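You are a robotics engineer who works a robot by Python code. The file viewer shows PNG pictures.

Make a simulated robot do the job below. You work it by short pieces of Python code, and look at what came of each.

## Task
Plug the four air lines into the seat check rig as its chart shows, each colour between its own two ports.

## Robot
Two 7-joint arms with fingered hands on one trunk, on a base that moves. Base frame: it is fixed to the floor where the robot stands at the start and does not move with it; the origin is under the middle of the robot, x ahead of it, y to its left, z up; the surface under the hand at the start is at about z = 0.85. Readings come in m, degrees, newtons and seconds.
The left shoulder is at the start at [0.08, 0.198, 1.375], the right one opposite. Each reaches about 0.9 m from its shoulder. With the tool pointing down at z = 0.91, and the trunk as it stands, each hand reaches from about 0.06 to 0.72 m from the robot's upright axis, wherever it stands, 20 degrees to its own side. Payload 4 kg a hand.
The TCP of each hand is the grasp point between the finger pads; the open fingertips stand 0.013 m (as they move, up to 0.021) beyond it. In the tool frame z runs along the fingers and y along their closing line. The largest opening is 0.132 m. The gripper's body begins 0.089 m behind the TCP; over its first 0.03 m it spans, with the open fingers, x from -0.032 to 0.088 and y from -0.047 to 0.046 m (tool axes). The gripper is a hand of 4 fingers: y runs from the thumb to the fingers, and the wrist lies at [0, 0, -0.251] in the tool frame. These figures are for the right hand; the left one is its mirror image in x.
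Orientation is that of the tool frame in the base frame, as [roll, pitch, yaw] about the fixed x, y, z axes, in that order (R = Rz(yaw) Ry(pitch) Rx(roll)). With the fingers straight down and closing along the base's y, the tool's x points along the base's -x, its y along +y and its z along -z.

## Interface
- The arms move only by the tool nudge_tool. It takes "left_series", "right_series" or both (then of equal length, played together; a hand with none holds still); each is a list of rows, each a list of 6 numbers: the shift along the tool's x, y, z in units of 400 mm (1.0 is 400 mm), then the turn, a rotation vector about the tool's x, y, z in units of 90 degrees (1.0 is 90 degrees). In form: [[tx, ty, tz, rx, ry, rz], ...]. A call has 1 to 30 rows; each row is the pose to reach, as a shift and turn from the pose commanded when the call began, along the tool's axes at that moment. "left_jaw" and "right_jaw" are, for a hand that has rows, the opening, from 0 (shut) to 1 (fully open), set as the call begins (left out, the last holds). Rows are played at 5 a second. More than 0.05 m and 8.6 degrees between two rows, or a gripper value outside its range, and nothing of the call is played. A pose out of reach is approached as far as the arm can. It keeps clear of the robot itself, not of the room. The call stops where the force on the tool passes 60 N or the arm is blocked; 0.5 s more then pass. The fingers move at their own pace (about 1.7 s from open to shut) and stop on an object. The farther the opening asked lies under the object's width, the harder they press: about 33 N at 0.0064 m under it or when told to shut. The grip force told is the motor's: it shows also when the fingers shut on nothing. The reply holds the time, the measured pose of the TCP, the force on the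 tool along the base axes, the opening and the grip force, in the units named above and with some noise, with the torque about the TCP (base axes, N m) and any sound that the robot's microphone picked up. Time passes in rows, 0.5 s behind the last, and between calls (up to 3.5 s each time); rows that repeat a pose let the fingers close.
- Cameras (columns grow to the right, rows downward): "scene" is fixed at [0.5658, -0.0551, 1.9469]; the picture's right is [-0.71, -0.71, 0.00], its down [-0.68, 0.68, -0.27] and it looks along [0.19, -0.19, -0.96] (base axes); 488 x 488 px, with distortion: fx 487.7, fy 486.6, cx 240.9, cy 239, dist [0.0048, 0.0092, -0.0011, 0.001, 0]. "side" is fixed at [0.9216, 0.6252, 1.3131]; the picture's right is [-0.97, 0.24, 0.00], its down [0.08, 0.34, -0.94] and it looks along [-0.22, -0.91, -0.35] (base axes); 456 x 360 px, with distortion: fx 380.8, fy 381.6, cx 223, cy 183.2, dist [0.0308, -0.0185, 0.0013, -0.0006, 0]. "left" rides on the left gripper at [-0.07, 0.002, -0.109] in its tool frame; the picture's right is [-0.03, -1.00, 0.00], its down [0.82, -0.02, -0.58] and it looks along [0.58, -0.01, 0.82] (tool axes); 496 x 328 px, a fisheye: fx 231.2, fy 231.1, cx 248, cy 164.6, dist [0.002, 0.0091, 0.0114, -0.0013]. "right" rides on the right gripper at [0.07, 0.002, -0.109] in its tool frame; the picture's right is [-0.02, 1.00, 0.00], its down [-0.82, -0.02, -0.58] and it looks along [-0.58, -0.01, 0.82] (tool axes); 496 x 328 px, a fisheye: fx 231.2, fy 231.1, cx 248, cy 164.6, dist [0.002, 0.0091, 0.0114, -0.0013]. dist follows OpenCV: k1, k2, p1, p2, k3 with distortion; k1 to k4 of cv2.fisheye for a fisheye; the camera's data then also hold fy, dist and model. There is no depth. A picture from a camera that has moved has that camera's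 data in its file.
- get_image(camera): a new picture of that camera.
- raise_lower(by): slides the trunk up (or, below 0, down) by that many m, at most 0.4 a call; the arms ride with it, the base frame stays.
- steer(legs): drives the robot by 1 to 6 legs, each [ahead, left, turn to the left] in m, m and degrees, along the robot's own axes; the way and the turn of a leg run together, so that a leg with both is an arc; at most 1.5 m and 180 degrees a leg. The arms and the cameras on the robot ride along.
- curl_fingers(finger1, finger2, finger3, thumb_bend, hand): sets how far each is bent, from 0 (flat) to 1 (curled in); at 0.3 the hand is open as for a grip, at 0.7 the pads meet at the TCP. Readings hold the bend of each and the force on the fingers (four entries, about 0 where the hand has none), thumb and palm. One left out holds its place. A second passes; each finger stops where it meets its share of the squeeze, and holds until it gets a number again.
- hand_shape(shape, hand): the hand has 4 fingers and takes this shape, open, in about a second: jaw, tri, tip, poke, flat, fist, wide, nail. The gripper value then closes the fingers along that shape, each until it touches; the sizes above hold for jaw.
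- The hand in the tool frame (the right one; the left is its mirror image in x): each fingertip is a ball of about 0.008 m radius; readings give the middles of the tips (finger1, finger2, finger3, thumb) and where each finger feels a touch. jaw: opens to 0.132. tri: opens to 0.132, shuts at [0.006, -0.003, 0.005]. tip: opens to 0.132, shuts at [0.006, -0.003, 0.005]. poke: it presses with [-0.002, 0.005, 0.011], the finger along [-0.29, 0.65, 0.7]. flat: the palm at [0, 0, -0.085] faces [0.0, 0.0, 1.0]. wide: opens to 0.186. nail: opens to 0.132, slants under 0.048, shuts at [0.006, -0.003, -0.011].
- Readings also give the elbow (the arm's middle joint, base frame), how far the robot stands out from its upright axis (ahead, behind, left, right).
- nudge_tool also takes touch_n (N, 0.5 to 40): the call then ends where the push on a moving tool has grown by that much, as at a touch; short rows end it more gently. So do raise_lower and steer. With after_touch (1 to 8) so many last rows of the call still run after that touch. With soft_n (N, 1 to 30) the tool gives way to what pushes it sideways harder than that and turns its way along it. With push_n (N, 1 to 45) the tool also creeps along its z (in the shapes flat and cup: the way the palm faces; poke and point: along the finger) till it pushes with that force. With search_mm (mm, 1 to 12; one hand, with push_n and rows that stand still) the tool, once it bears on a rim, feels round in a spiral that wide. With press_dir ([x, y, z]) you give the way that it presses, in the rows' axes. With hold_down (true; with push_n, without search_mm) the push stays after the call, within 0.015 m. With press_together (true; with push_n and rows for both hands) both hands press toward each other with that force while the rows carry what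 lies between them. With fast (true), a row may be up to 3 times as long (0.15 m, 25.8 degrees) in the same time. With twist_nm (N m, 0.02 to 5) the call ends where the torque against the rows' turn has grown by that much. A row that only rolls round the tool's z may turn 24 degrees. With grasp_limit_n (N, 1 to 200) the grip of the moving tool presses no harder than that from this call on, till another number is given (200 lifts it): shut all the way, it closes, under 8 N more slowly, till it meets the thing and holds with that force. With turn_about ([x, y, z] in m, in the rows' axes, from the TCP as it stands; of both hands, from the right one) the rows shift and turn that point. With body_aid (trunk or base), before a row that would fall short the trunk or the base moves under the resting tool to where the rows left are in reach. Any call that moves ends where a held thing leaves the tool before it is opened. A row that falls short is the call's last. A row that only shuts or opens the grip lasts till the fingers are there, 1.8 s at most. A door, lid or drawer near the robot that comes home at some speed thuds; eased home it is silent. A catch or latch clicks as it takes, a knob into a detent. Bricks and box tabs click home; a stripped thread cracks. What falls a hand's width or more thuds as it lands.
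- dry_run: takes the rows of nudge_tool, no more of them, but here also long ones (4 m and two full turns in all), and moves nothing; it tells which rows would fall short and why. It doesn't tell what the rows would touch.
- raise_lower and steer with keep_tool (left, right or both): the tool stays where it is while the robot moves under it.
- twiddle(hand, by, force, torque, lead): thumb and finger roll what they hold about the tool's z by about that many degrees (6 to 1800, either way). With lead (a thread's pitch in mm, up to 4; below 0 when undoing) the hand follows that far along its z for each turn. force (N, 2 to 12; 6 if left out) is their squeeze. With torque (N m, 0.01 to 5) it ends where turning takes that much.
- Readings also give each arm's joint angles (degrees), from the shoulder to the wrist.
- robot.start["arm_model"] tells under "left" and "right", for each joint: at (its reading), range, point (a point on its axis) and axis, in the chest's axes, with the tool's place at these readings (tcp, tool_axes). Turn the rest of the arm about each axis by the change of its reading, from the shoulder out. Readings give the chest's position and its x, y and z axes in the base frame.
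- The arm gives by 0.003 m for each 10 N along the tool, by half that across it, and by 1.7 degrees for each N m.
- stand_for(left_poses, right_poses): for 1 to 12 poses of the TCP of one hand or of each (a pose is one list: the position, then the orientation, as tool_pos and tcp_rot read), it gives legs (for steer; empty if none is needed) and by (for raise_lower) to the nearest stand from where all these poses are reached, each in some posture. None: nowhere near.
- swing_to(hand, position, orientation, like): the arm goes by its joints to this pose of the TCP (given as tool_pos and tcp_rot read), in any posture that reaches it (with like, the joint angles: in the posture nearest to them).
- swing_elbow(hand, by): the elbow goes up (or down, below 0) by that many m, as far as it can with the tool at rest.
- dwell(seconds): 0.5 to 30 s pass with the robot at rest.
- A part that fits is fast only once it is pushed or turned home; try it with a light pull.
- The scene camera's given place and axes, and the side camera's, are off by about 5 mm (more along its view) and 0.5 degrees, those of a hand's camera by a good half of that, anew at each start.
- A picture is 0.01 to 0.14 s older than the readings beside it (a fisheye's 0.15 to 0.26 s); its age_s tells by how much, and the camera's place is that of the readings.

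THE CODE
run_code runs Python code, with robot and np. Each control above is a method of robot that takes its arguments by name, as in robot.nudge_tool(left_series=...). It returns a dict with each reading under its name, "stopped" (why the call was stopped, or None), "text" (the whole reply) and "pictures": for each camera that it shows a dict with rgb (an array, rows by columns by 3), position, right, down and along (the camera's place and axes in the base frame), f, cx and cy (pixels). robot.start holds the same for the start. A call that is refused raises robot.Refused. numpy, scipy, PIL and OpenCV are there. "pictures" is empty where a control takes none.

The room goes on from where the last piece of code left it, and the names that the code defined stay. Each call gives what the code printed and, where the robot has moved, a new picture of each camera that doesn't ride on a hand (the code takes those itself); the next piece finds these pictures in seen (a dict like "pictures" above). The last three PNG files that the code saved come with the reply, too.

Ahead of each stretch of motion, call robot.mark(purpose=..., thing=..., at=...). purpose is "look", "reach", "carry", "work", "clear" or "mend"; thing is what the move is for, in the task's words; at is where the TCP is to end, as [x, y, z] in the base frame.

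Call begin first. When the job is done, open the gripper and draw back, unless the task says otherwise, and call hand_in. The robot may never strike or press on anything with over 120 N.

Request:
begin()

```text
The code runs in /workdir/runs/start0.
t: 0.0
left_tool_pos: [0.5211, -0.0323, 0.9864]
left_tcp_rot: [179.9, -0.2, 179.9]
left_ft_force: [-0.1, 0.9, 0.0]
left_torque: [0.03, 0.01, 0.0]
left_finger_gap: 0.1319
left_grasp_force: 0.0
left_shape: jaw
left_bend: [0.3, 0.3, 0.3, 0.3]
left_finger forces: [0.1, 0.0, 0.1, 0.0, 0.0, 0.0]
left_fingertips: [[-0.0177, 0.0741, 0.0043], [0.0179, 0.0742, 0.0051], [0.018, -0.0741, 0.0057], [-0.018, -0.0747, 0.0051]]
left_joint angles: [-27.5, 22.0, 23.8, 72.2, 106.2, 163.4, -136.3]
left_elbow: [0.2639, 0.1004, 1.1273]
right_tool_pos: [0.3486, -0.3992, 0.9869]
right_tcp_rot: [-180.0, 0.0, -180.0]
right_ft_force: [-0.3, -0.4, 0.5]
right_torque: [0.0, 0.02, -0.04]
right_finger_gap: 0.132
right_grasp_force: 0.0
right_shape: jaw
right_bend: [0.3, 0.3, 0.3, 0.3]
right_finger forces: [0.0, 0.0, 0.0, 0.1, 0.0, 0.0]
right_fingertips: [[0.0178, 0.0739, 0.0055], [-0.0179, 0.0741, 0.0052], [-0.0181, -0.0739, 0.0047], [0.0172, -0.0742, 0.0052]]
right_joint angles: [37.0, -40.9, 87.5, 65.4, 58.6, -146.1, -68.4]
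right_elbow: [0.1076, -0.2223, 1.1586]
trunk travel left (down, up): [-0.784, 0.056]
robot x, y, heading: [-0.0031, -0.0006, 0.1]
stands out: [0.616, 0.275, 0.288, 0.483]
chest position: [0.0028, -0.0017, 1.375]
chest axes: [[1.0, 0.0, -0.0019], [0.0, 1.0, 0.001], [0.0019, -0.001, 1.0]]
at 0 s; pictures: scene, side
```

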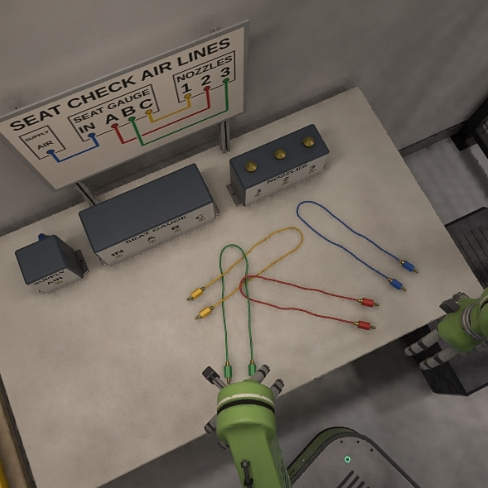

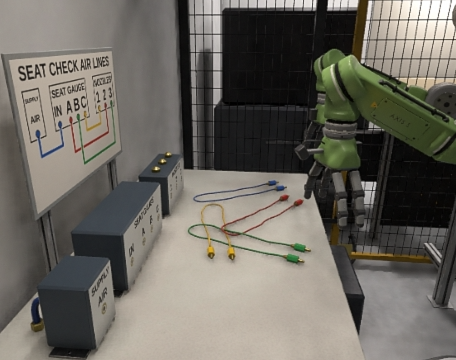

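```python
from PIL import Image
import cv2, json
print({k:(v if k not in('pictures','arm_model','text') else '...') for k,v in robot.start.items()})
print(robot.start['arm_model'])
def sv(p,name,s=2,box=None):
    im=Image.fromarray(p['rgb'])
    if box: im=im.crop(box)
    im=im.resize((int(im.width*s),int(im.height*s)),Image.LANCZOS); im.save(name)
P={}
for c in ['scene','side','left','right']:
    r=robot.get_image(camera=c); P[c]=r['pictures'][c]
    print(c,{k:v for k,v in P[c].items() if k!='rgb'})
sv(P['scene'],'scene.png',3); sv(P['left'],'left.png',2); sv(P['right'],'right.png',2)
```

```text
{'stopped': None, 'text': '...', 't': 0.0, 'left_tool_pos': [0.5211, -0.0323, 0.9864], 'left_tcp_rot': [179.9, -0.2, 179.9], 'left_ft_force': [-0.1, 0.9, 0.0], 'left_torque': [0.03, 0.01, 0.0], 'left_finger_gap': 0.1319, 'left_grasp_force': 0.0, 'left_shape': 'jaw', 'left_bend': [0.3, 0.3, 0.3, 0.3], 'left_finger forces': [0.1, 0.0, 0.1, 0.0, 0.0, 0.0], 'left_fingertips': [[-0.0177, 0.0741, 0.0043], [0.0179, 0.0742, 0.0051], [0.018, -0.0741, 0.0057], [-0.018, -0.0747, 0.0051]], 'left_joint angles': [-27.5, 22.0, 23.8, 72.2, 106.2, 163.4, -136.3], 'left_elbow': [0.2639, 0.1004, 1.1273], 'right_tool_pos': [0.3486, -0.3992, 0.9869], 'right_tcp_rot': [-180.0, 0.0, -180.0], 'right_ft_force': [-0.3, -0.4, 0.5], 'right_torque': [0.0, 0.02, -0.04], 'right_finger_gap': 0.132, 'right_grasp_force': 0.0, 'right_shape': 'jaw', 'right_bend': [0.3, 0.3, 0.3, 0.3], 'right_finger forces': [0.0, 0.0, 0.0, 0.1, 0.0, 0.0], 'right_fingertips': [[0.0178, 0.0739, 0.0055], [-0.0179, 0.0741, 0.0052], [-0.0181, -0.0739, 0.0047], [0.0172, -0.0742, 0.0052]], 'right_joint angles': [37.0, -40.9, 87.5, 65.4, 58.6, -146.1, -68.4], 'right_elbow': [0.1076, -0.2223, 1.1586], 'trunk travel left (down, up)':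 [-0.784, 0.056], 'robot x, y, heading': [-0.0031, -0.0006, 0.1], 'stands out': [0.616, 0.275, 0.288, 0.483], 'chest position': [0.0028, -0.0017, 1.375], 'chest axes': [[1.0, 0.0, -0.0019], [0.0, 1.0, 0.001], [0.0019, -0.001, 1.0]], 'pictures': '...', 'arm_model': '...'}
{'left': {'at': [-27.46, 22.02, 23.77, 72.22, 106.2, 163.44, -136.32], 'range': [[-107.0, 107.0], [-66.0, 124.0], [-26.0, 95.0], [2.0, 147.0], [-164.0, 164.0], [-164.0, 164.0], [-172.0, 172.0]], 'point': [[0.0772, 0.1991, 0.1001], [0.0774, 0.199, 0.0001], [0.1336, 0.1698, -0.1555], [0.2628, 0.1026, -0.2465], [0.3543, 0.0551, -0.2322], [0.5167, -0.0293, -0.1344], [0.5169, -0.0294, -0.2044]], 'axis': [[-0.0019, 0.001, 1.0], [-0.4611, -0.8873, 0.0001], [-0.4611, -0.8873, 0.0001], [-0.4611, -0.8873, 0.0001], [-0.7826, 0.4067, -0.4714], [-0.6278, 0.5986, 0.4976], [-0.0029, 0.0013, 1.0]], 'slides': [False, False, False, False, False, False, False], 'tcp': [0.5174, -0.0296, -0.3858], 'tool_axes': [[-1.0, -0.0001, -0.0029], [-0.0001, 1.0, -0.0013], [0.0029, -0.0013, -1.0]]}, 'right': {'at': [37.04, -40.85, 87.46, 65.35, 58.63, -146.12, -68.43], 'range': [[-107.0, 107.0], [-66.0, 124.0], [-26.0, 95.0], [2.0, 147.0], [-164.0, 164.0], [-164.0, 164.0], [-172.0, 172.0]], 'point': [[0.0772, -0.196, 0.1005], [0.0774, -0.1961, 0.0005], [-0.0101, -0.1301, -0.1268], [0.1073, -0.2186, -0.2157], [0.1903, -0.2812, -0.2123], [0.3438, -0.397, -0.1343], [0.344, -0.3972, -0.2043]], 'axis': [[0.0019, -0.001, -1.0], [-0.6023, -0.7983, -0.0003], [-0.6023, -0.7983, -0.0003], [-0.6023, -0.7983, -0.0003], [0.7396, -0.5582, 0.376], [0.3205, -0.8063, -0.4972], [0.003, -0.0025, -1.0]], 'slides': [False, False, False, False, False, False, False], 'tcp': [0.3445, -0.3977, -0.3857], 'tool_axes': [[-1.0, -0.0008, -0.003], [-0.0008, 1.0, -0.0025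], [0.003, -0.0025, -1.0]]}}
scene {'position': array([ 0.5658, -0.0551,  1.9469]), 'right': array([-0.7076, -0.7066,  0.    ]), 'down': array([-0.6809,  0.6818, -0.2674]), 'along': array([ 0.189 , -0.1892, -0.9636]), 'f': 487.7, 'cx': 240.9, 'cy': 239.0, 'fy': 486.6, 'dist': array([ 0.0048,  0.0092, -0.0011,  0.001 ,  0.    ]), 'model': 'radial', 'age_s': 0.112}
side {'position': array([0.9216, 0.6252, 1.3131]), 'right': array([-0.971 ,  0.2392,  0.    ]), 'down': array([ 0.0839,  0.3406, -0.9364]), 'along': array([-0.224 , -0.9093, -0.3508]), 'f': 380.8, 'cx': 223.0, 'cy': 183.2, 'fy': 381.6, 'dist': array([ 0.0308, -0.0185,  0.0013, -0.0006,  0.    ]), 'model': 'radial', 'age_s': 0.123}
left {'position': array([ 0.5907, -0.0296,  1.095 ]), 'right': array([ 0.0251, -0.9997, -0.0022]), 'down': array([-0.8157, -0.0218,  0.5779]), 'along': array([-0.5779, -0.0127, -0.8161]), 'f': 231.2, 'cx': 248.0, 'cy': 164.6, 'fy': 231.1, 'dist': array([ 0.002 ,  0.0091,  0.0114, -0.0013]), 'model': 'fisheye', 'age_s': 0.171}
right {'position': array([ 0.2787, -0.399 ,  1.0956]), 'right': array([ 0.0258,  0.9997, -0.0016]), 'down': array([ 0.8169, -0.0201,  0.5765]), 'along': array([ 0.5762, -0.0161, -0.8172]), 'f': 231.2, 'cx': 248.0, 'cy': 164.6, 'fy': 231.1, 'dist': array([ 0.002 ,  0.0091,  0.0114, -0.0013]), 'model': 'fisheye', 'age_s': 0.17}
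at 0 s; pictures: scene.png, left.png, right.png
```

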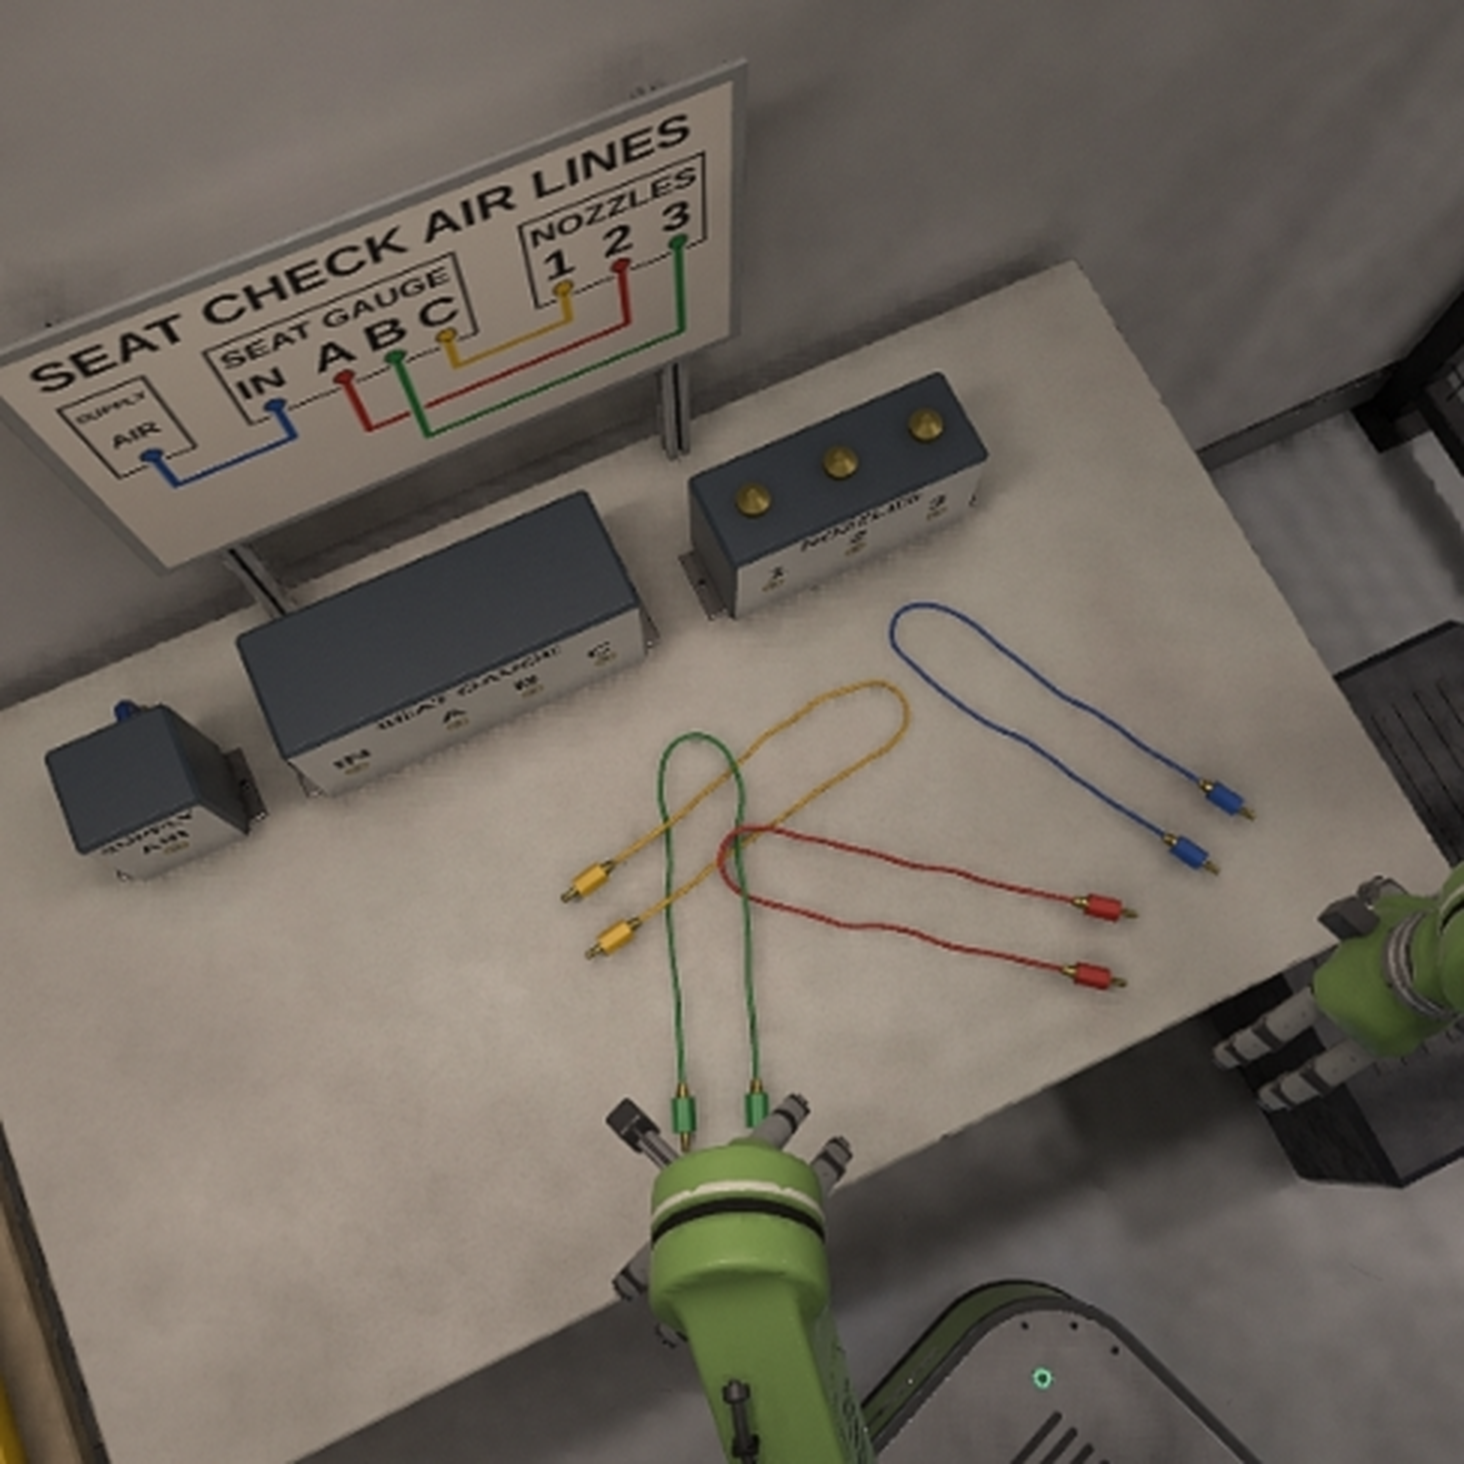

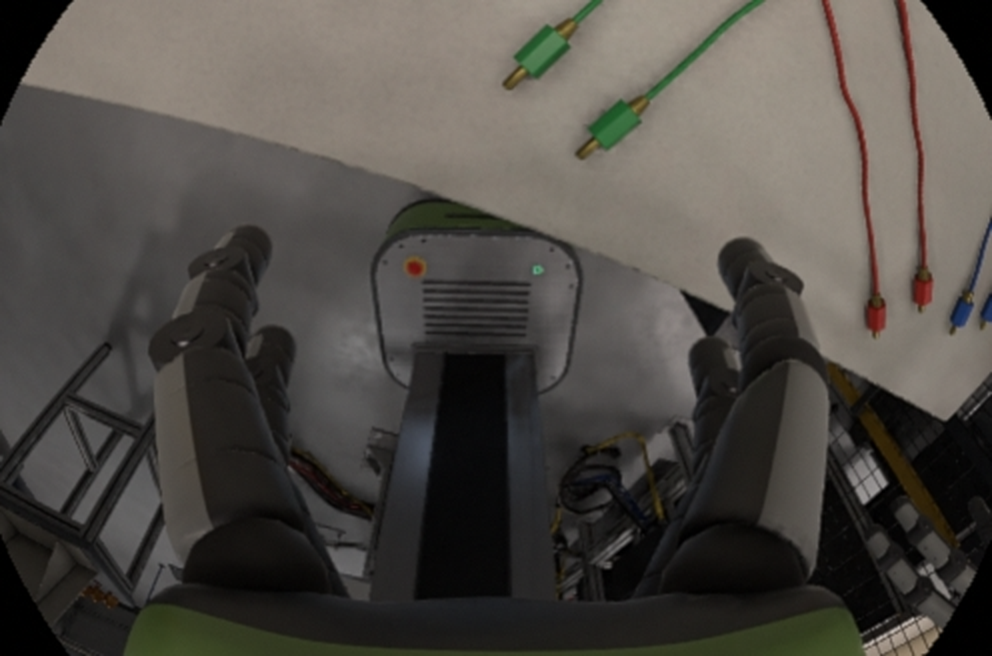

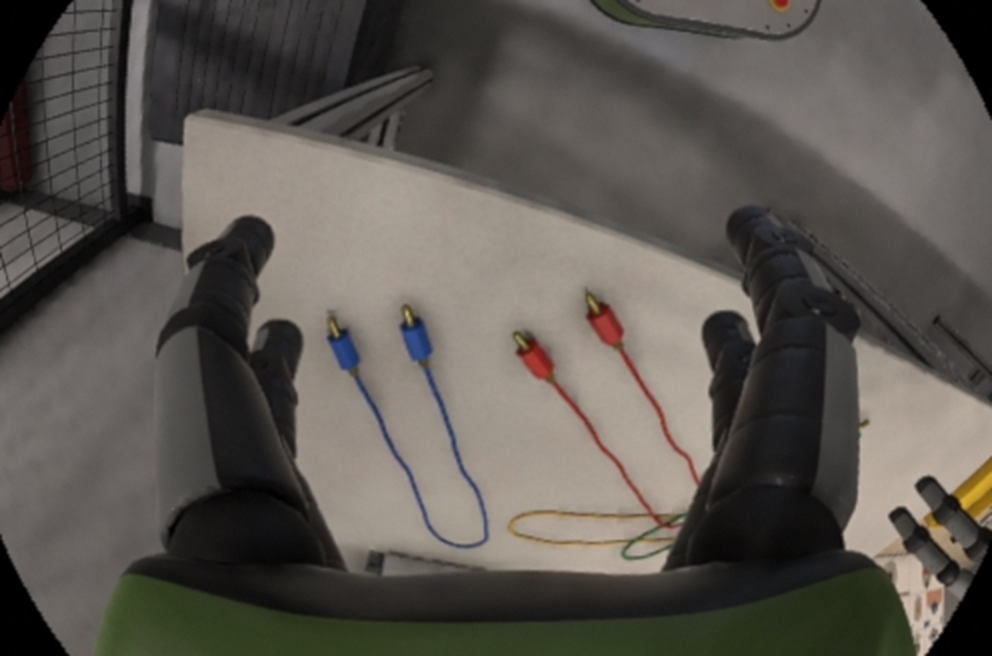

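```python
def avg(c,n=6):
    a=[];
    for i in range(n):
        p=robot.get_image(camera=c)['pictures'][c]; a.append(p['rgb'].astype(float))
    p=dict(p); p['rgb']=np.mean(a,0).round().astype(np.uint8); return p
P0={c:avg(c) for c in ['scene','side','left','right']}
sv(P0['side'],'side.png',3)
sv(P0['side'],'side_z.png',6,(20,140,200,360))
sv(P0['scene'],'scene_z.png',4.5,(0,100,340,310))
print(robot.get_image(camera='side')['text'])
```

```text
taken
at 0 s; pictures: side.png, side_z.png, scene_z.png
```

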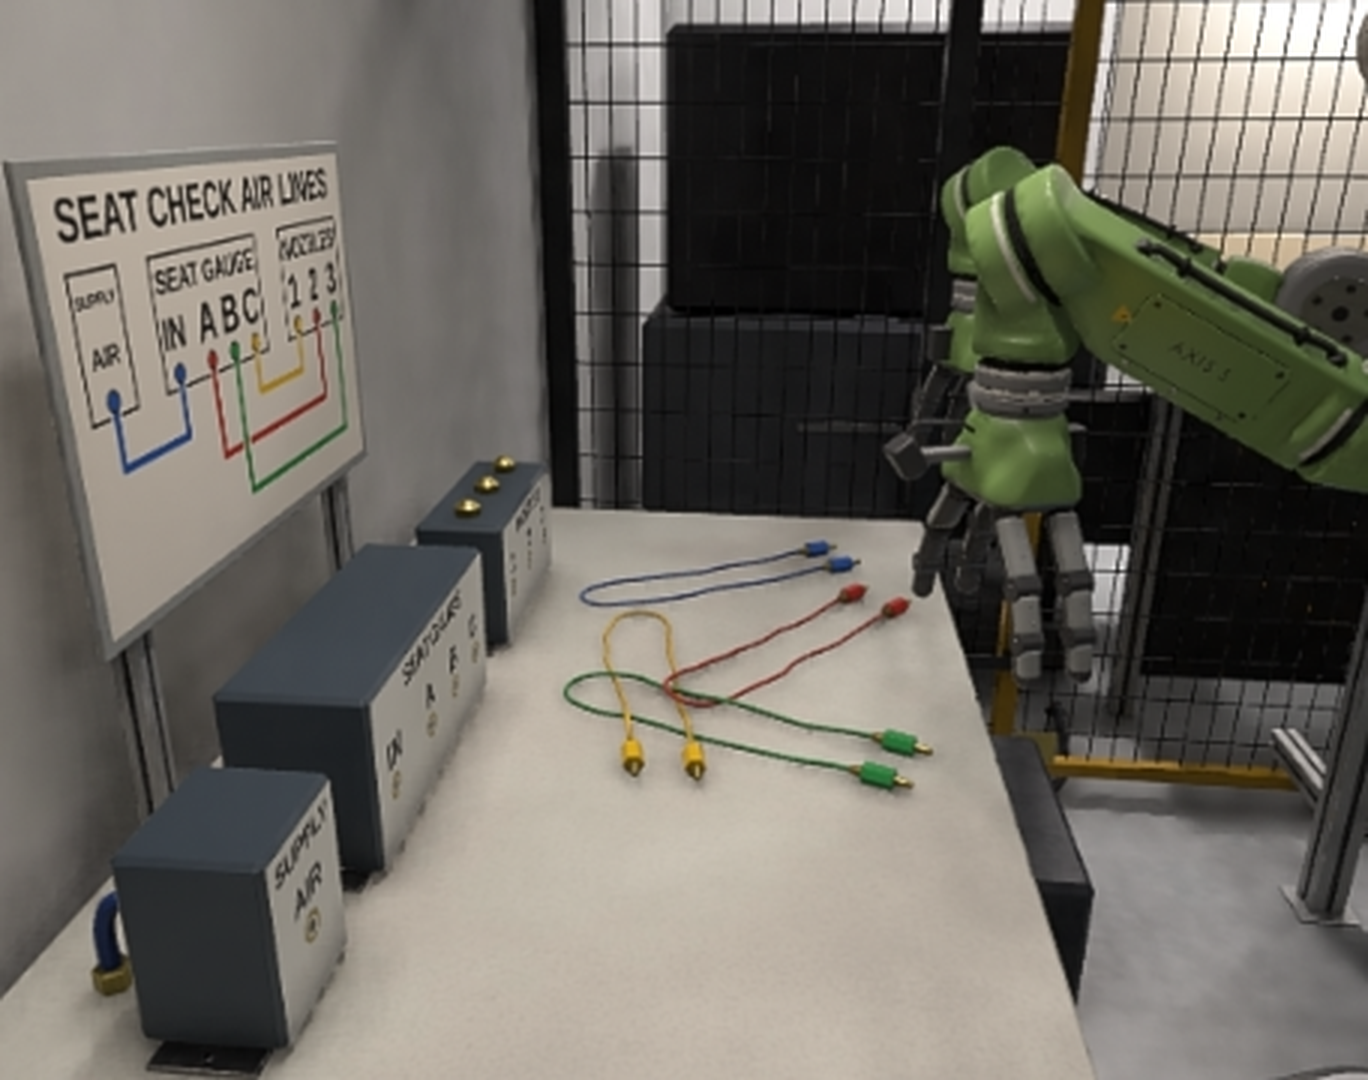

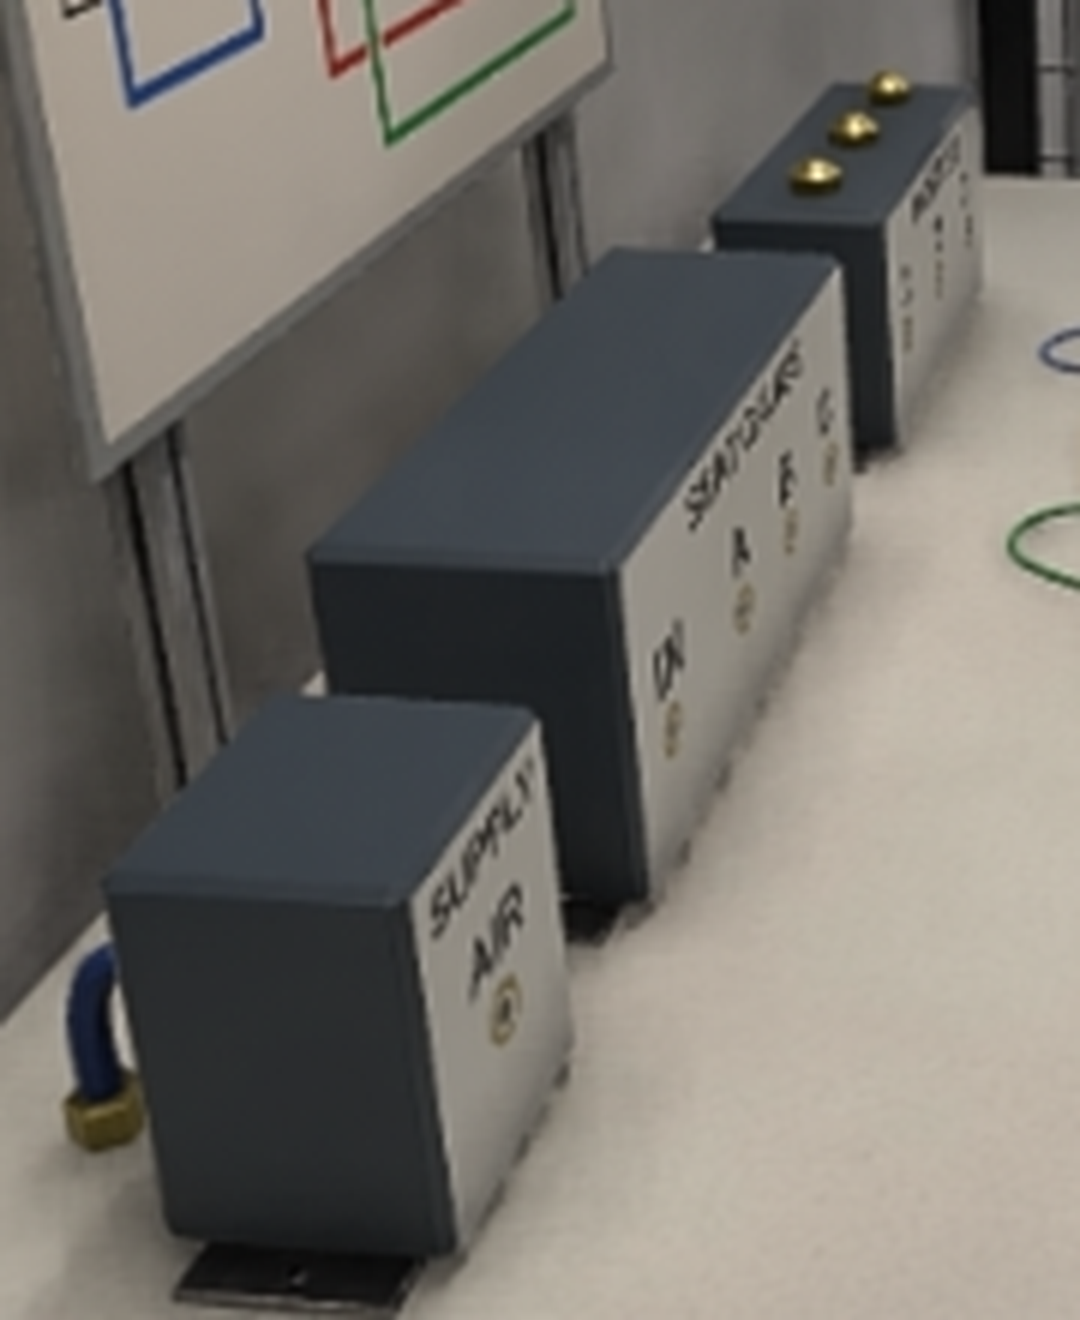

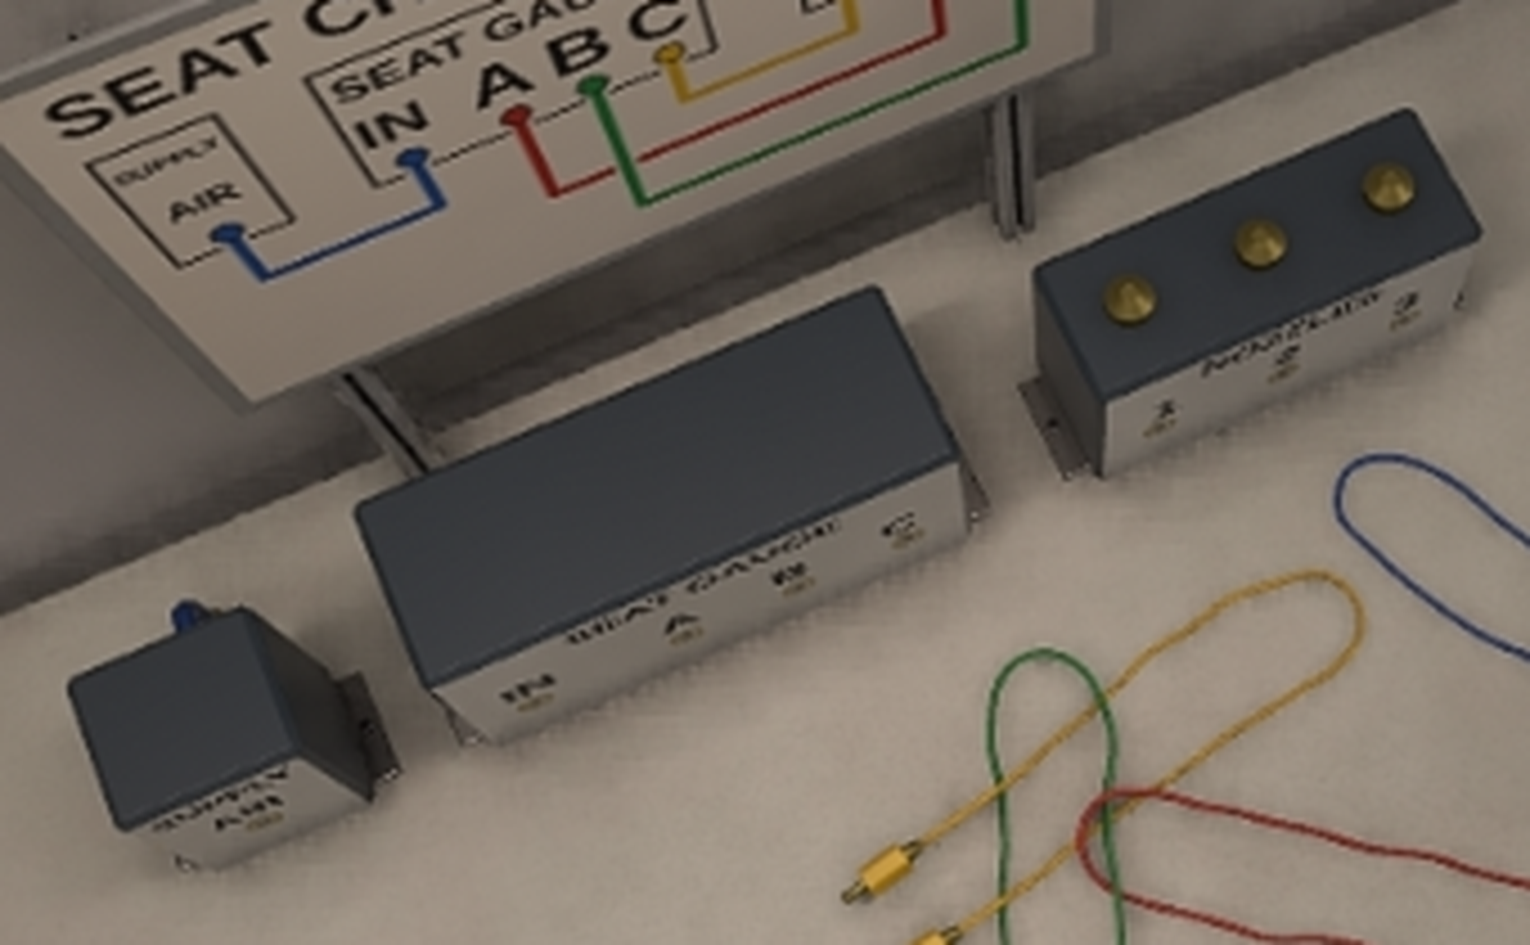

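```python
from scipy.spatial.transform import Rotation as Rot
from scipy.optimize import least_squares
np.set_printoptions(precision=4,suppress=True,linewidth=150)
def Kof(p): return np.array([[p['f'],0,p['cx']],[0,p['fy'],p['cy']],[0,0,1.]])
def Rc(p):
    M=np.stack([p['right'],p['down'],p['along']],1).astype(float)
    U,S,V=np.linalg.svd(M); return U@V
def ray(p,uv):
    a=np.array(uv,float).reshape(1,1,2)
    if p['model']=='fisheye':
        x=(a[0,0,0]-p['cx'])/p['f']; y=(a[0,0,1]-p['cy'])/p['fy']; td=np.hypot(x,y); t=td; k=p['dist']
        for i in range(20): t=td/(1+k[0]*t**2+k[1]*t**4+k[2]*t**6+k[3]*t**8)
        d=np.array([np.sin(t)*x/td,np.sin(t)*y/td,np.cos(t)])
    else:
        n=cv2.undistortPoints(a,Kof(p),np.array(p['dist']))[0,0]; d=np.array([n[0],n[1],1.])
    d=Rc(p)@d; return np.array(p['position'],float), d/np.linalg.norm(d)
def proj(p,X):
    X=np.atleast_2d(X); c=(X-p['position'])@Rc(p)
    if p['model']=='fisheye':
        r=np.hypot(c[:,0],c[:,1]); t=np.arctan2(r,c[:,2]); k=p['dist']
        td=t*(1+k[0]*t**2+k[1]*t**4+k[2]*t**6+k[3]*t**8)
        o=np.stack([p['cx']+p['f']*td*c[:,0]/r,p['cy']+p['fy']*td*c[:,1]/r],1)
    else:
        o=cv2.projectPoints(c.reshape(-1,1,3),np.zeros(3),np.zeros(3),Kof(p),np.array(p['dist']))[0].reshape(-1,2)
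    return o if len(o)>1 else o[0]
def onz(p,uv,z):
    o,d=ray(p,uv); return o+d*(z-o[2])/d[2]
def tri(*obs):
    A=np.zeros((3,3)); b=np.zeros(3); rs=[ray(p,uv) for p,uv in obs]
    for o,d in rs:
        M=np.eye(3)-np.outer(d,d); A+=M; b+=M@o
    X=np.linalg.solve(A,b)
    return X,[float(np.linalg.norm(np.cross(X-o,d)).round(4)) for o,d in rs]
def zp(uv,s,box=(0,0)): return ((uv[0]+.5)/s-.5+box[0],(uv[1]+.5)/s-.5+box[1])
sc=lambda uv: zp(uv,4.5,(0,100)); sd=lambda uv: zp(uv,6,(20,140))
S,D=P0['scene'],P0['side']
pts={'AIR':((263,822),(504,1010)),'IN':((535,703),(672,730)),'A':((686,636),(743,609)),'B':((797,585),(790,535)),'C':((906,540),(830,465)),
'1':((1160,428),(907,335)),'2':((1284,374),(938,283)),'3':((1405,321),(968,235)),
'sup_tl':((122,830),(410,900)),'sup_tr':((298,755),(535,710)),'sup_bl':((70,685),(105,885)),
'g_tl':((430,686),(620,568)),'g_tr':((958,456),(838,260)),'g_bl':((357,510),(310,555)),'g_br':((877,287),(615,250)),
'n_tl':((1106,400),(888,222)),'n_tr':((1480,236),(975,95)),'n_bl':((1035,270),(715,218)),'n_foot':((1104,476),(897,448)),'g_foot':((497,742),(648,902))}
T0={}
for k,(a,b) in pts.items():
    X,e=tri((S,sc(a)),(D,sd(b))); T0[k]=X; print(k,X,e)
pl={'y1':((590,881),(632,755)),'y2':((615,938),(694,757)),'g1':((683,1113),(879,774)),'g2':((757,1108),(899,742)),'r1':((1103,908),(852,594)),'r2':((1092,976),(895,607)),'b1':((1224,799),(817,548)),'b2':((1189,853),(841,565))}
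for k,(a,b) in pl.items():
    X,e=tri((S,zp(a,3)),(D,zp(b,3))); T0[k]=X; print(k,X,e)
for uv in [(1075,260),(0,712),(290,1463),(1330,945),(1463,870),(0,1120),(110,1463)]: print(uv,onz(S,zp(uv,3),0.85))
```

```text
AIR [0.9834 0.0881 0.9089] [0.0035, 0.0035]
IN [ 0.9366 -0.0431  0.9079] [0.0042, 0.0042]
A [ 0.91   -0.1181  0.9079] [0.0046, 0.0046]
B [ 0.8903 -0.1747  0.9068] [0.004, 0.004]
C [ 0.8696 -0.229   0.9083] [0.005, 0.005]
1 [ 0.8227 -0.3611  0.9077] [0.0057, 0.0057]
2 [ 0.7994 -0.4271  0.9065] [0.0063, 0.0063]
3 [ 0.7756 -0.4919  0.9069] [0.0063, 0.0063]
sup_tl [0.998  0.1264 0.9738] [0.0022, 0.0022]
sup_tr [0.9701 0.0482 0.975 ] [0.0038, 0.0038]
sup_bl [1.0693 0.1015 0.9731] [0.0032, 0.0032]
g_tl [ 0.9479 -0.0153  0.9832] [0.0026, 0.0026]
g_tr [ 0.8598 -0.2618  0.9844] [0.0045, 0.0045]
g_bl [ 1.0378 -0.0461  0.9829] [0.004, 0.004]
g_br [ 0.9481 -0.2937  0.985 ] [0.0043, 0.0043]
n_tl [ 0.8329 -0.3331  0.9741] [0.0039, 0.0039]
n_tr [ 0.7661 -0.522   0.9734] [0.0053, 0.0053]
n_bl [ 0.9057 -0.3568  0.9736] [0.005, 0.005]
n_foot [ 0.8338 -0.3337  0.8643] [0.0044, 0.0044]
g_foot [ 0.9491 -0.0154  0.8638] [0.003, 0.003]
y1 [ 0.7643 -0.1095  0.867 ] [0.0056, 0.0056]
y2 [ 0.7204 -0.0934  0.8684] [0.0056, 0.0056]
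g1 [ 0.5954 -0.0414  0.8671] [0.0047, 0.0047]
g2 [ 0.5609 -0.0814  0.8665] [0.0051, 0.0051]
r1 [ 0.4818 -0.3646  0.8662] [0.0063, 0.0063]
r2 [ 0.4547 -0.321   0.8676] [0.0063, 0.0063]
b1 [ 0.472  -0.4901  0.8694] [0.0063, 0.0063]
b2 [ 0.4635 -0.4407  0.8672] [0.0061, 0.0061]
(1075, 260) [ 0.8558 -0.7678  0.85  ]
(0, 712) [1.1829 0.1245 0.85  ]
(290, 1463) [0.617 0.312 0.85 ]
(1330, 945) [ 0.3373 -0.4648  0.85  ]
(1463, 870) [ 0.3021 -0.5796  0.85  ]
(0, 1120) [0.9373 0.313  0.85  ]
(110, 1463) [0.7038 0.3982 0.85  ]
at 0 s; pictures: none, as the robot has not moved
```

```python
sv(P0['left'],'l_z.png',10,(240,0,360,90))
sv(P0['right'],'r_z.png',8,(150,130,330,210))
sv(P0['scene'],'s_z.png',5,(170,190,440,400))
```

```text
at 0 s; pictures: l_z.png, r_z.png, s_z.png
```

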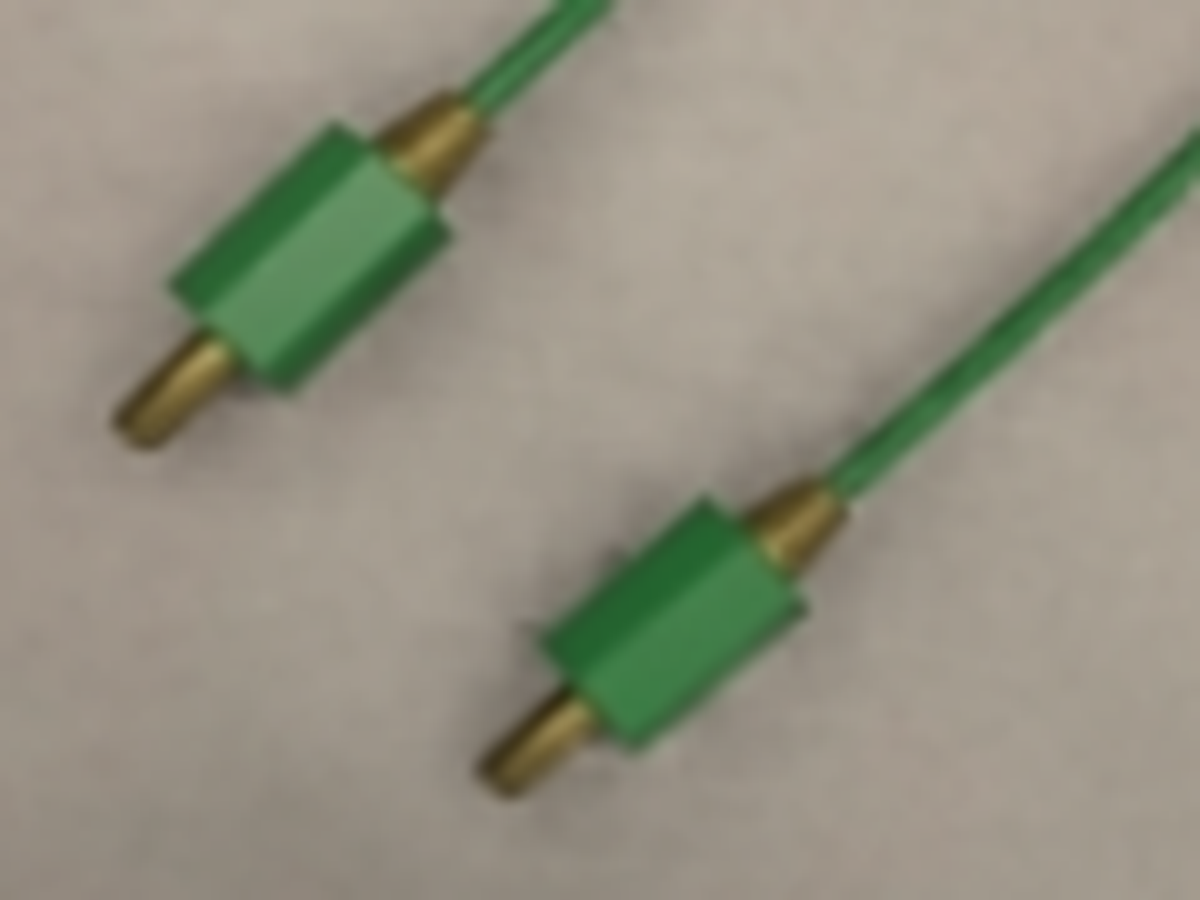

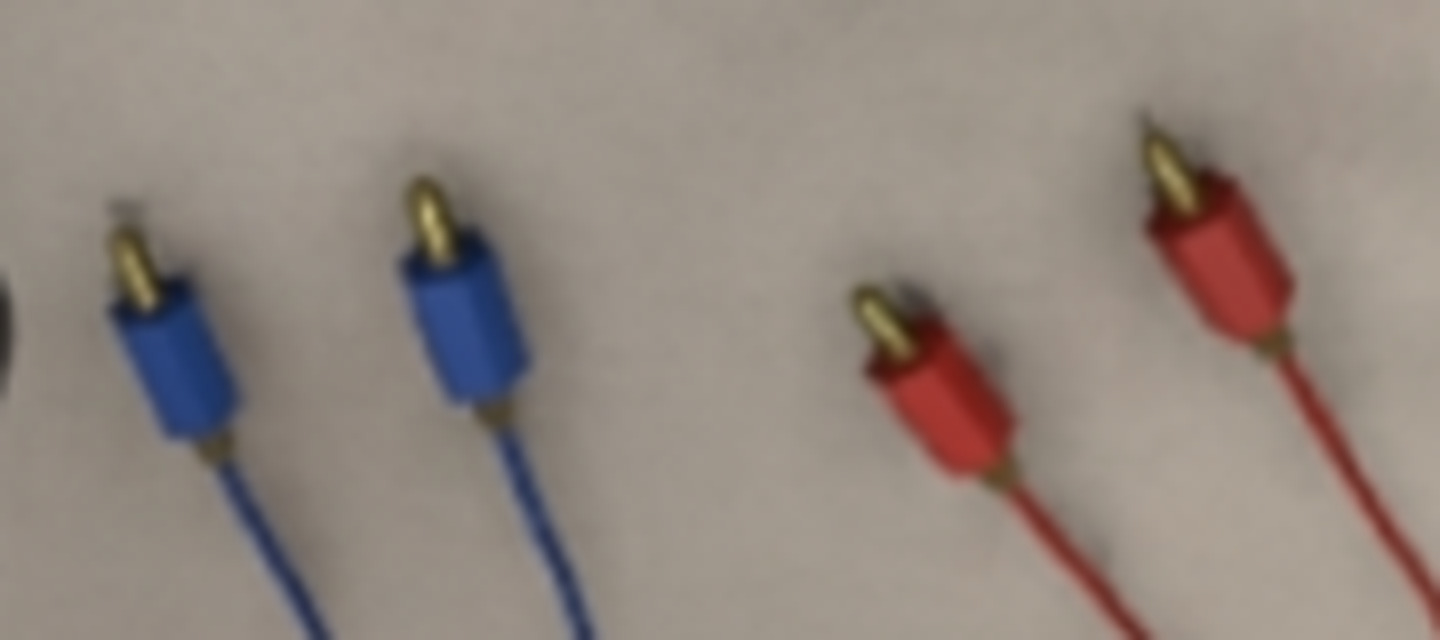

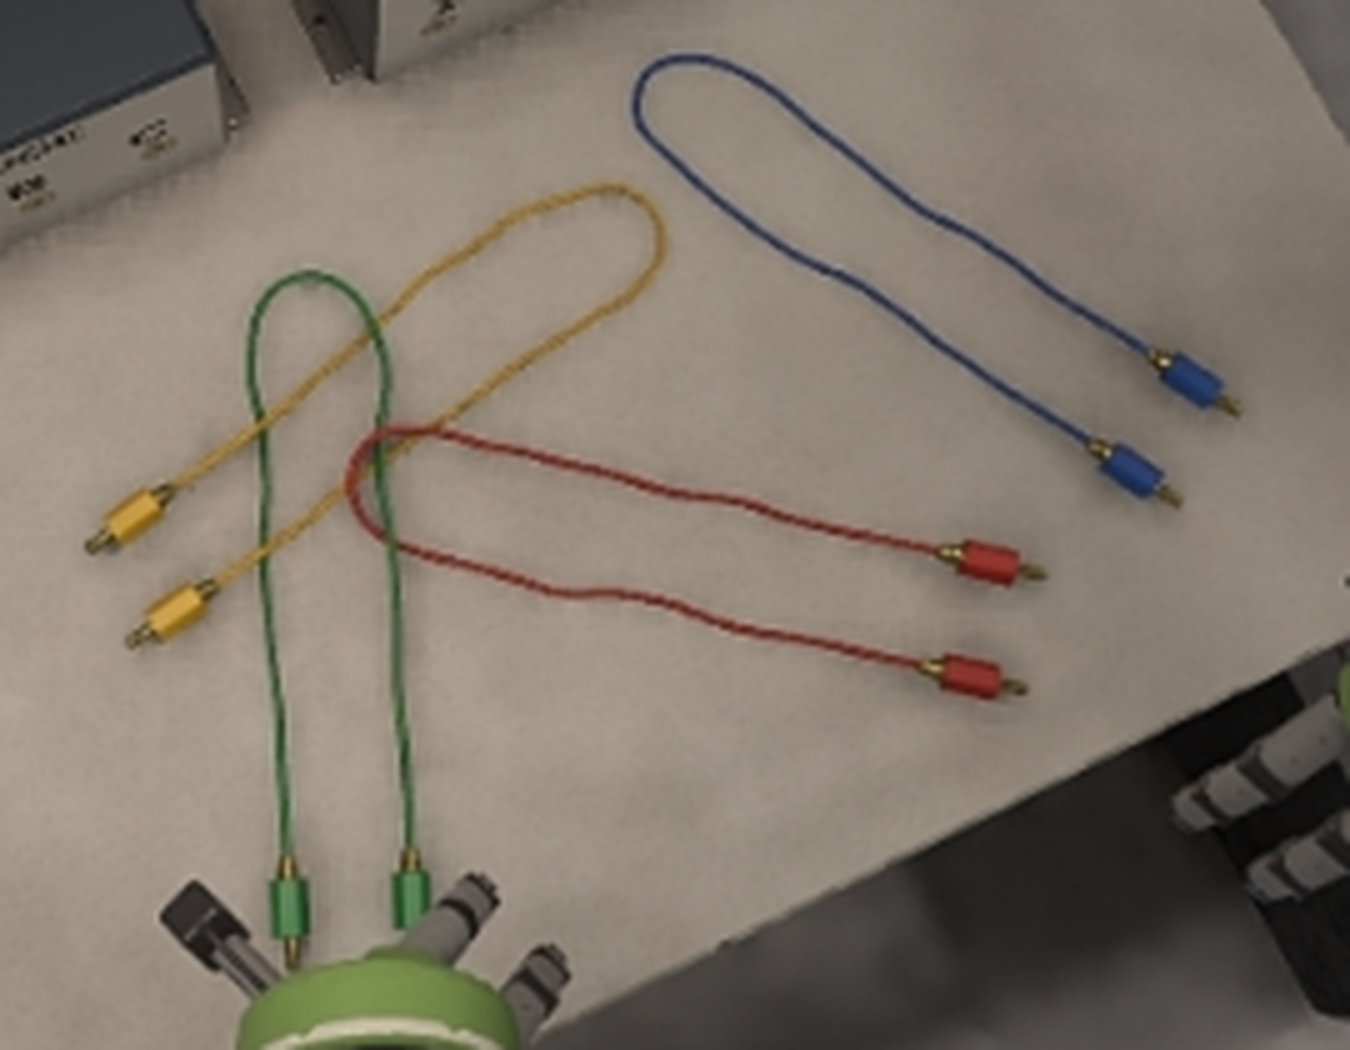

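```python
L,Rr=P0['left'],P0['right']
lz=lambda uv: zp(uv,10,(240,0)); rz=lambda uv: zp(uv,8,(150,130)); sz=lambda uv: zp(uv,5,(170,190))
for z in (0.857,):
    a=[onz(L,lz(u),z) for u in [(128,436),(228,341),(397,176),(472,104),(168,288),(290,396),(335,120),(457,235)]]
    print('nose',np.linalg.norm(a[0]-a[1]),'body',np.linalg.norm(a[1]-a[2]),'barb',np.linalg.norm(a[2]-a[3]),'w',np.linalg.norm(a[4]-a[5]),np.linalg.norm(a[6]-a[7]), 'nosew',np.linalg.norm(onz(L,lz((160,368)),z)-onz(L,lz((200,412)),z)))
    a=[onz(L,lz(u),z) for u in [(492,785),(588,699),(757,552),(836,494),(540,645),(635,755),(706,494),(810,610)]]
    print('nose',np.linalg.norm(a[0]-a[1]),'body',np.linalg.norm(a[1]-a[2]),'barb',np.linalg.norm(a[2]-a[3]),'w',np.linalg.norm(a[4]-a[5]),np.linalg.norm(a[6]-a[7]))
def cmask(rgb,col):
    h=cv2.cvtColor(rgb,cv2.COLOR_RGB2HSV).astype(int); H,Sa,V=h[...,0],h[...,1],h[...,2]
    if col=='g': return (H>50)&(H<85)&(Sa>80)&(V>35)
    if col=='r': return ((H<7)|(H>170))&(Sa>120)&(V>45)
    if col=='b': return (H>100)&(H<125)&(Sa>110)&(V>40)
    if col=='y': return (H>14)&(H<28)&(Sa>150)&(V>100)
def blob(p,col,uv,k=3,rad=20):
    up=4; rgb=cv2.resize(p['rgb'],None,fx=up,fy=up,interpolation=cv2.INTER_CUBIC)
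    m=cmask(rgb,col).astype(np.uint8)
    kk=int(k*up)|1
    m=cv2.morphologyEx(m,cv2.MORPH_OPEN,cv2.getStructuringElement(cv2.MORPH_ELLIPSE,(kk,kk)))
    n,lab,st,ce=cv2.connectedComponentsWithStats(m)
    ce=(ce+.5)/up-.5; d=np.linalg.norm(ce[1:]-uv,axis=1)
    if len(d)==0 or d.min()>rad: return None
    return ce[1+d.argmin()]
obs=[]
for k,(a,b) in pl.items():
    obs.append(('scene',k,blob(S,k[0],zp(a,3),4))); obs.append(('side',k,blob(D,k[0],zp(b,3),3.5)))
for k,uv in {'g1':(543,52),'g2':(614,125),'r1':(922,290),'r2':(876,316),'b2':(961,312)}.items(): obs.append(('left',k,blob(L,k[0],zp(uv,2),6 if k[0]=='g' else 4.5)))
for k,uv in {'b1':(344,351),'b2':(416,339),'r1':(535,358),'r2':(605,326)}.items(): obs.append(('right',k,blob(Rr,k[0],zp(uv,2),5)))
for c,k,uv in obs: print(c,k,uv,onz(P0[c],uv,0.857))
```

```text
nose 0.013870449498873878 body 0.023740276496099097 barb 0.0105157944575455 w 0.016213667448633163 0.016470981756619932 nosew 0.005975931079218873
nose 0.01374687786708039 body 0.023894481037682297 barb 0.010551912453564143 w 0.015753859763662916 0.016692555565278502
scene y1 [196.7018 292.7509] [ 0.761  -0.1097  0.857 ]
side y1 [210.223  249.6925] [ 0.7645 -0.1366  0.857 ]
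scene y2 [204.8014 311.8796] [ 0.7171 -0.0928  0.857 ]
side y2 [230.601  250.9499] [ 0.7199 -0.1198  0.857 ]
scene g1 [227.5097 372.687 ] [ 0.5882 -0.0365  0.857 ]
side g1 [291.9082 258.1775] [ 0.5947 -0.0572  0.857 ]
scene g2 [251.7595 368.5962] [ 0.5572 -0.0796  0.857 ]
side g2 [299.0012 247.3258] [ 0.5593 -0.0975  0.857 ]
scene r1 [367.8143 302.2952] [ 0.4746 -0.3654  0.857 ]
side r1 [284.7109 197.0291] [ 0.4732 -0.3924  0.857 ]
scene r2 [364.1558 325.0347] [ 0.4471 -0.3215  0.857 ]
side r2 [299.1989 201.6928] [ 0.4448 -0.3479  0.857 ]
scene b1 [408.0113 265.9996] [ 0.4645 -0.4929  0.857 ]
side b1 [279.875 187.875] [ 0.4583 -0.4695  0.857 ]
scene b2 [396.0216 284.0533] [ 0.4568 -0.4416  0.857 ]
side b2 [279.875 187.875] [ 0.4583 -0.4695  0.857 ]
left g1 [269.779   26.0945] [ 0.5872 -0.0503  0.857 ]
left g2 [306.6459  61.9038] [ 0.5531 -0.0903  0.857 ]
left r1 [460.6656 145.7   ] [ 0.469  -0.3775  0.857 ]
left r2 [437.3901 158.7729] [ 0.4415 -0.3331  0.857 ]
left b2 [479.9994 156.4015] [ 0.4517 -0.4541  0.857 ]
right b1 [172.2588 175.5876] [ 0.4627 -0.5071  0.857 ]
right b2 [208.2873 170.4843] [ 0.455  -0.4556  0.857 ]
right r1 [268.5262 180.3991] [ 0.4734 -0.377   0.857 ]
right r2 [303.122  163.0005] [ 0.4462 -0.3331  0.857 ]
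at 0 s; pictures: none, as the robot has not moved
```

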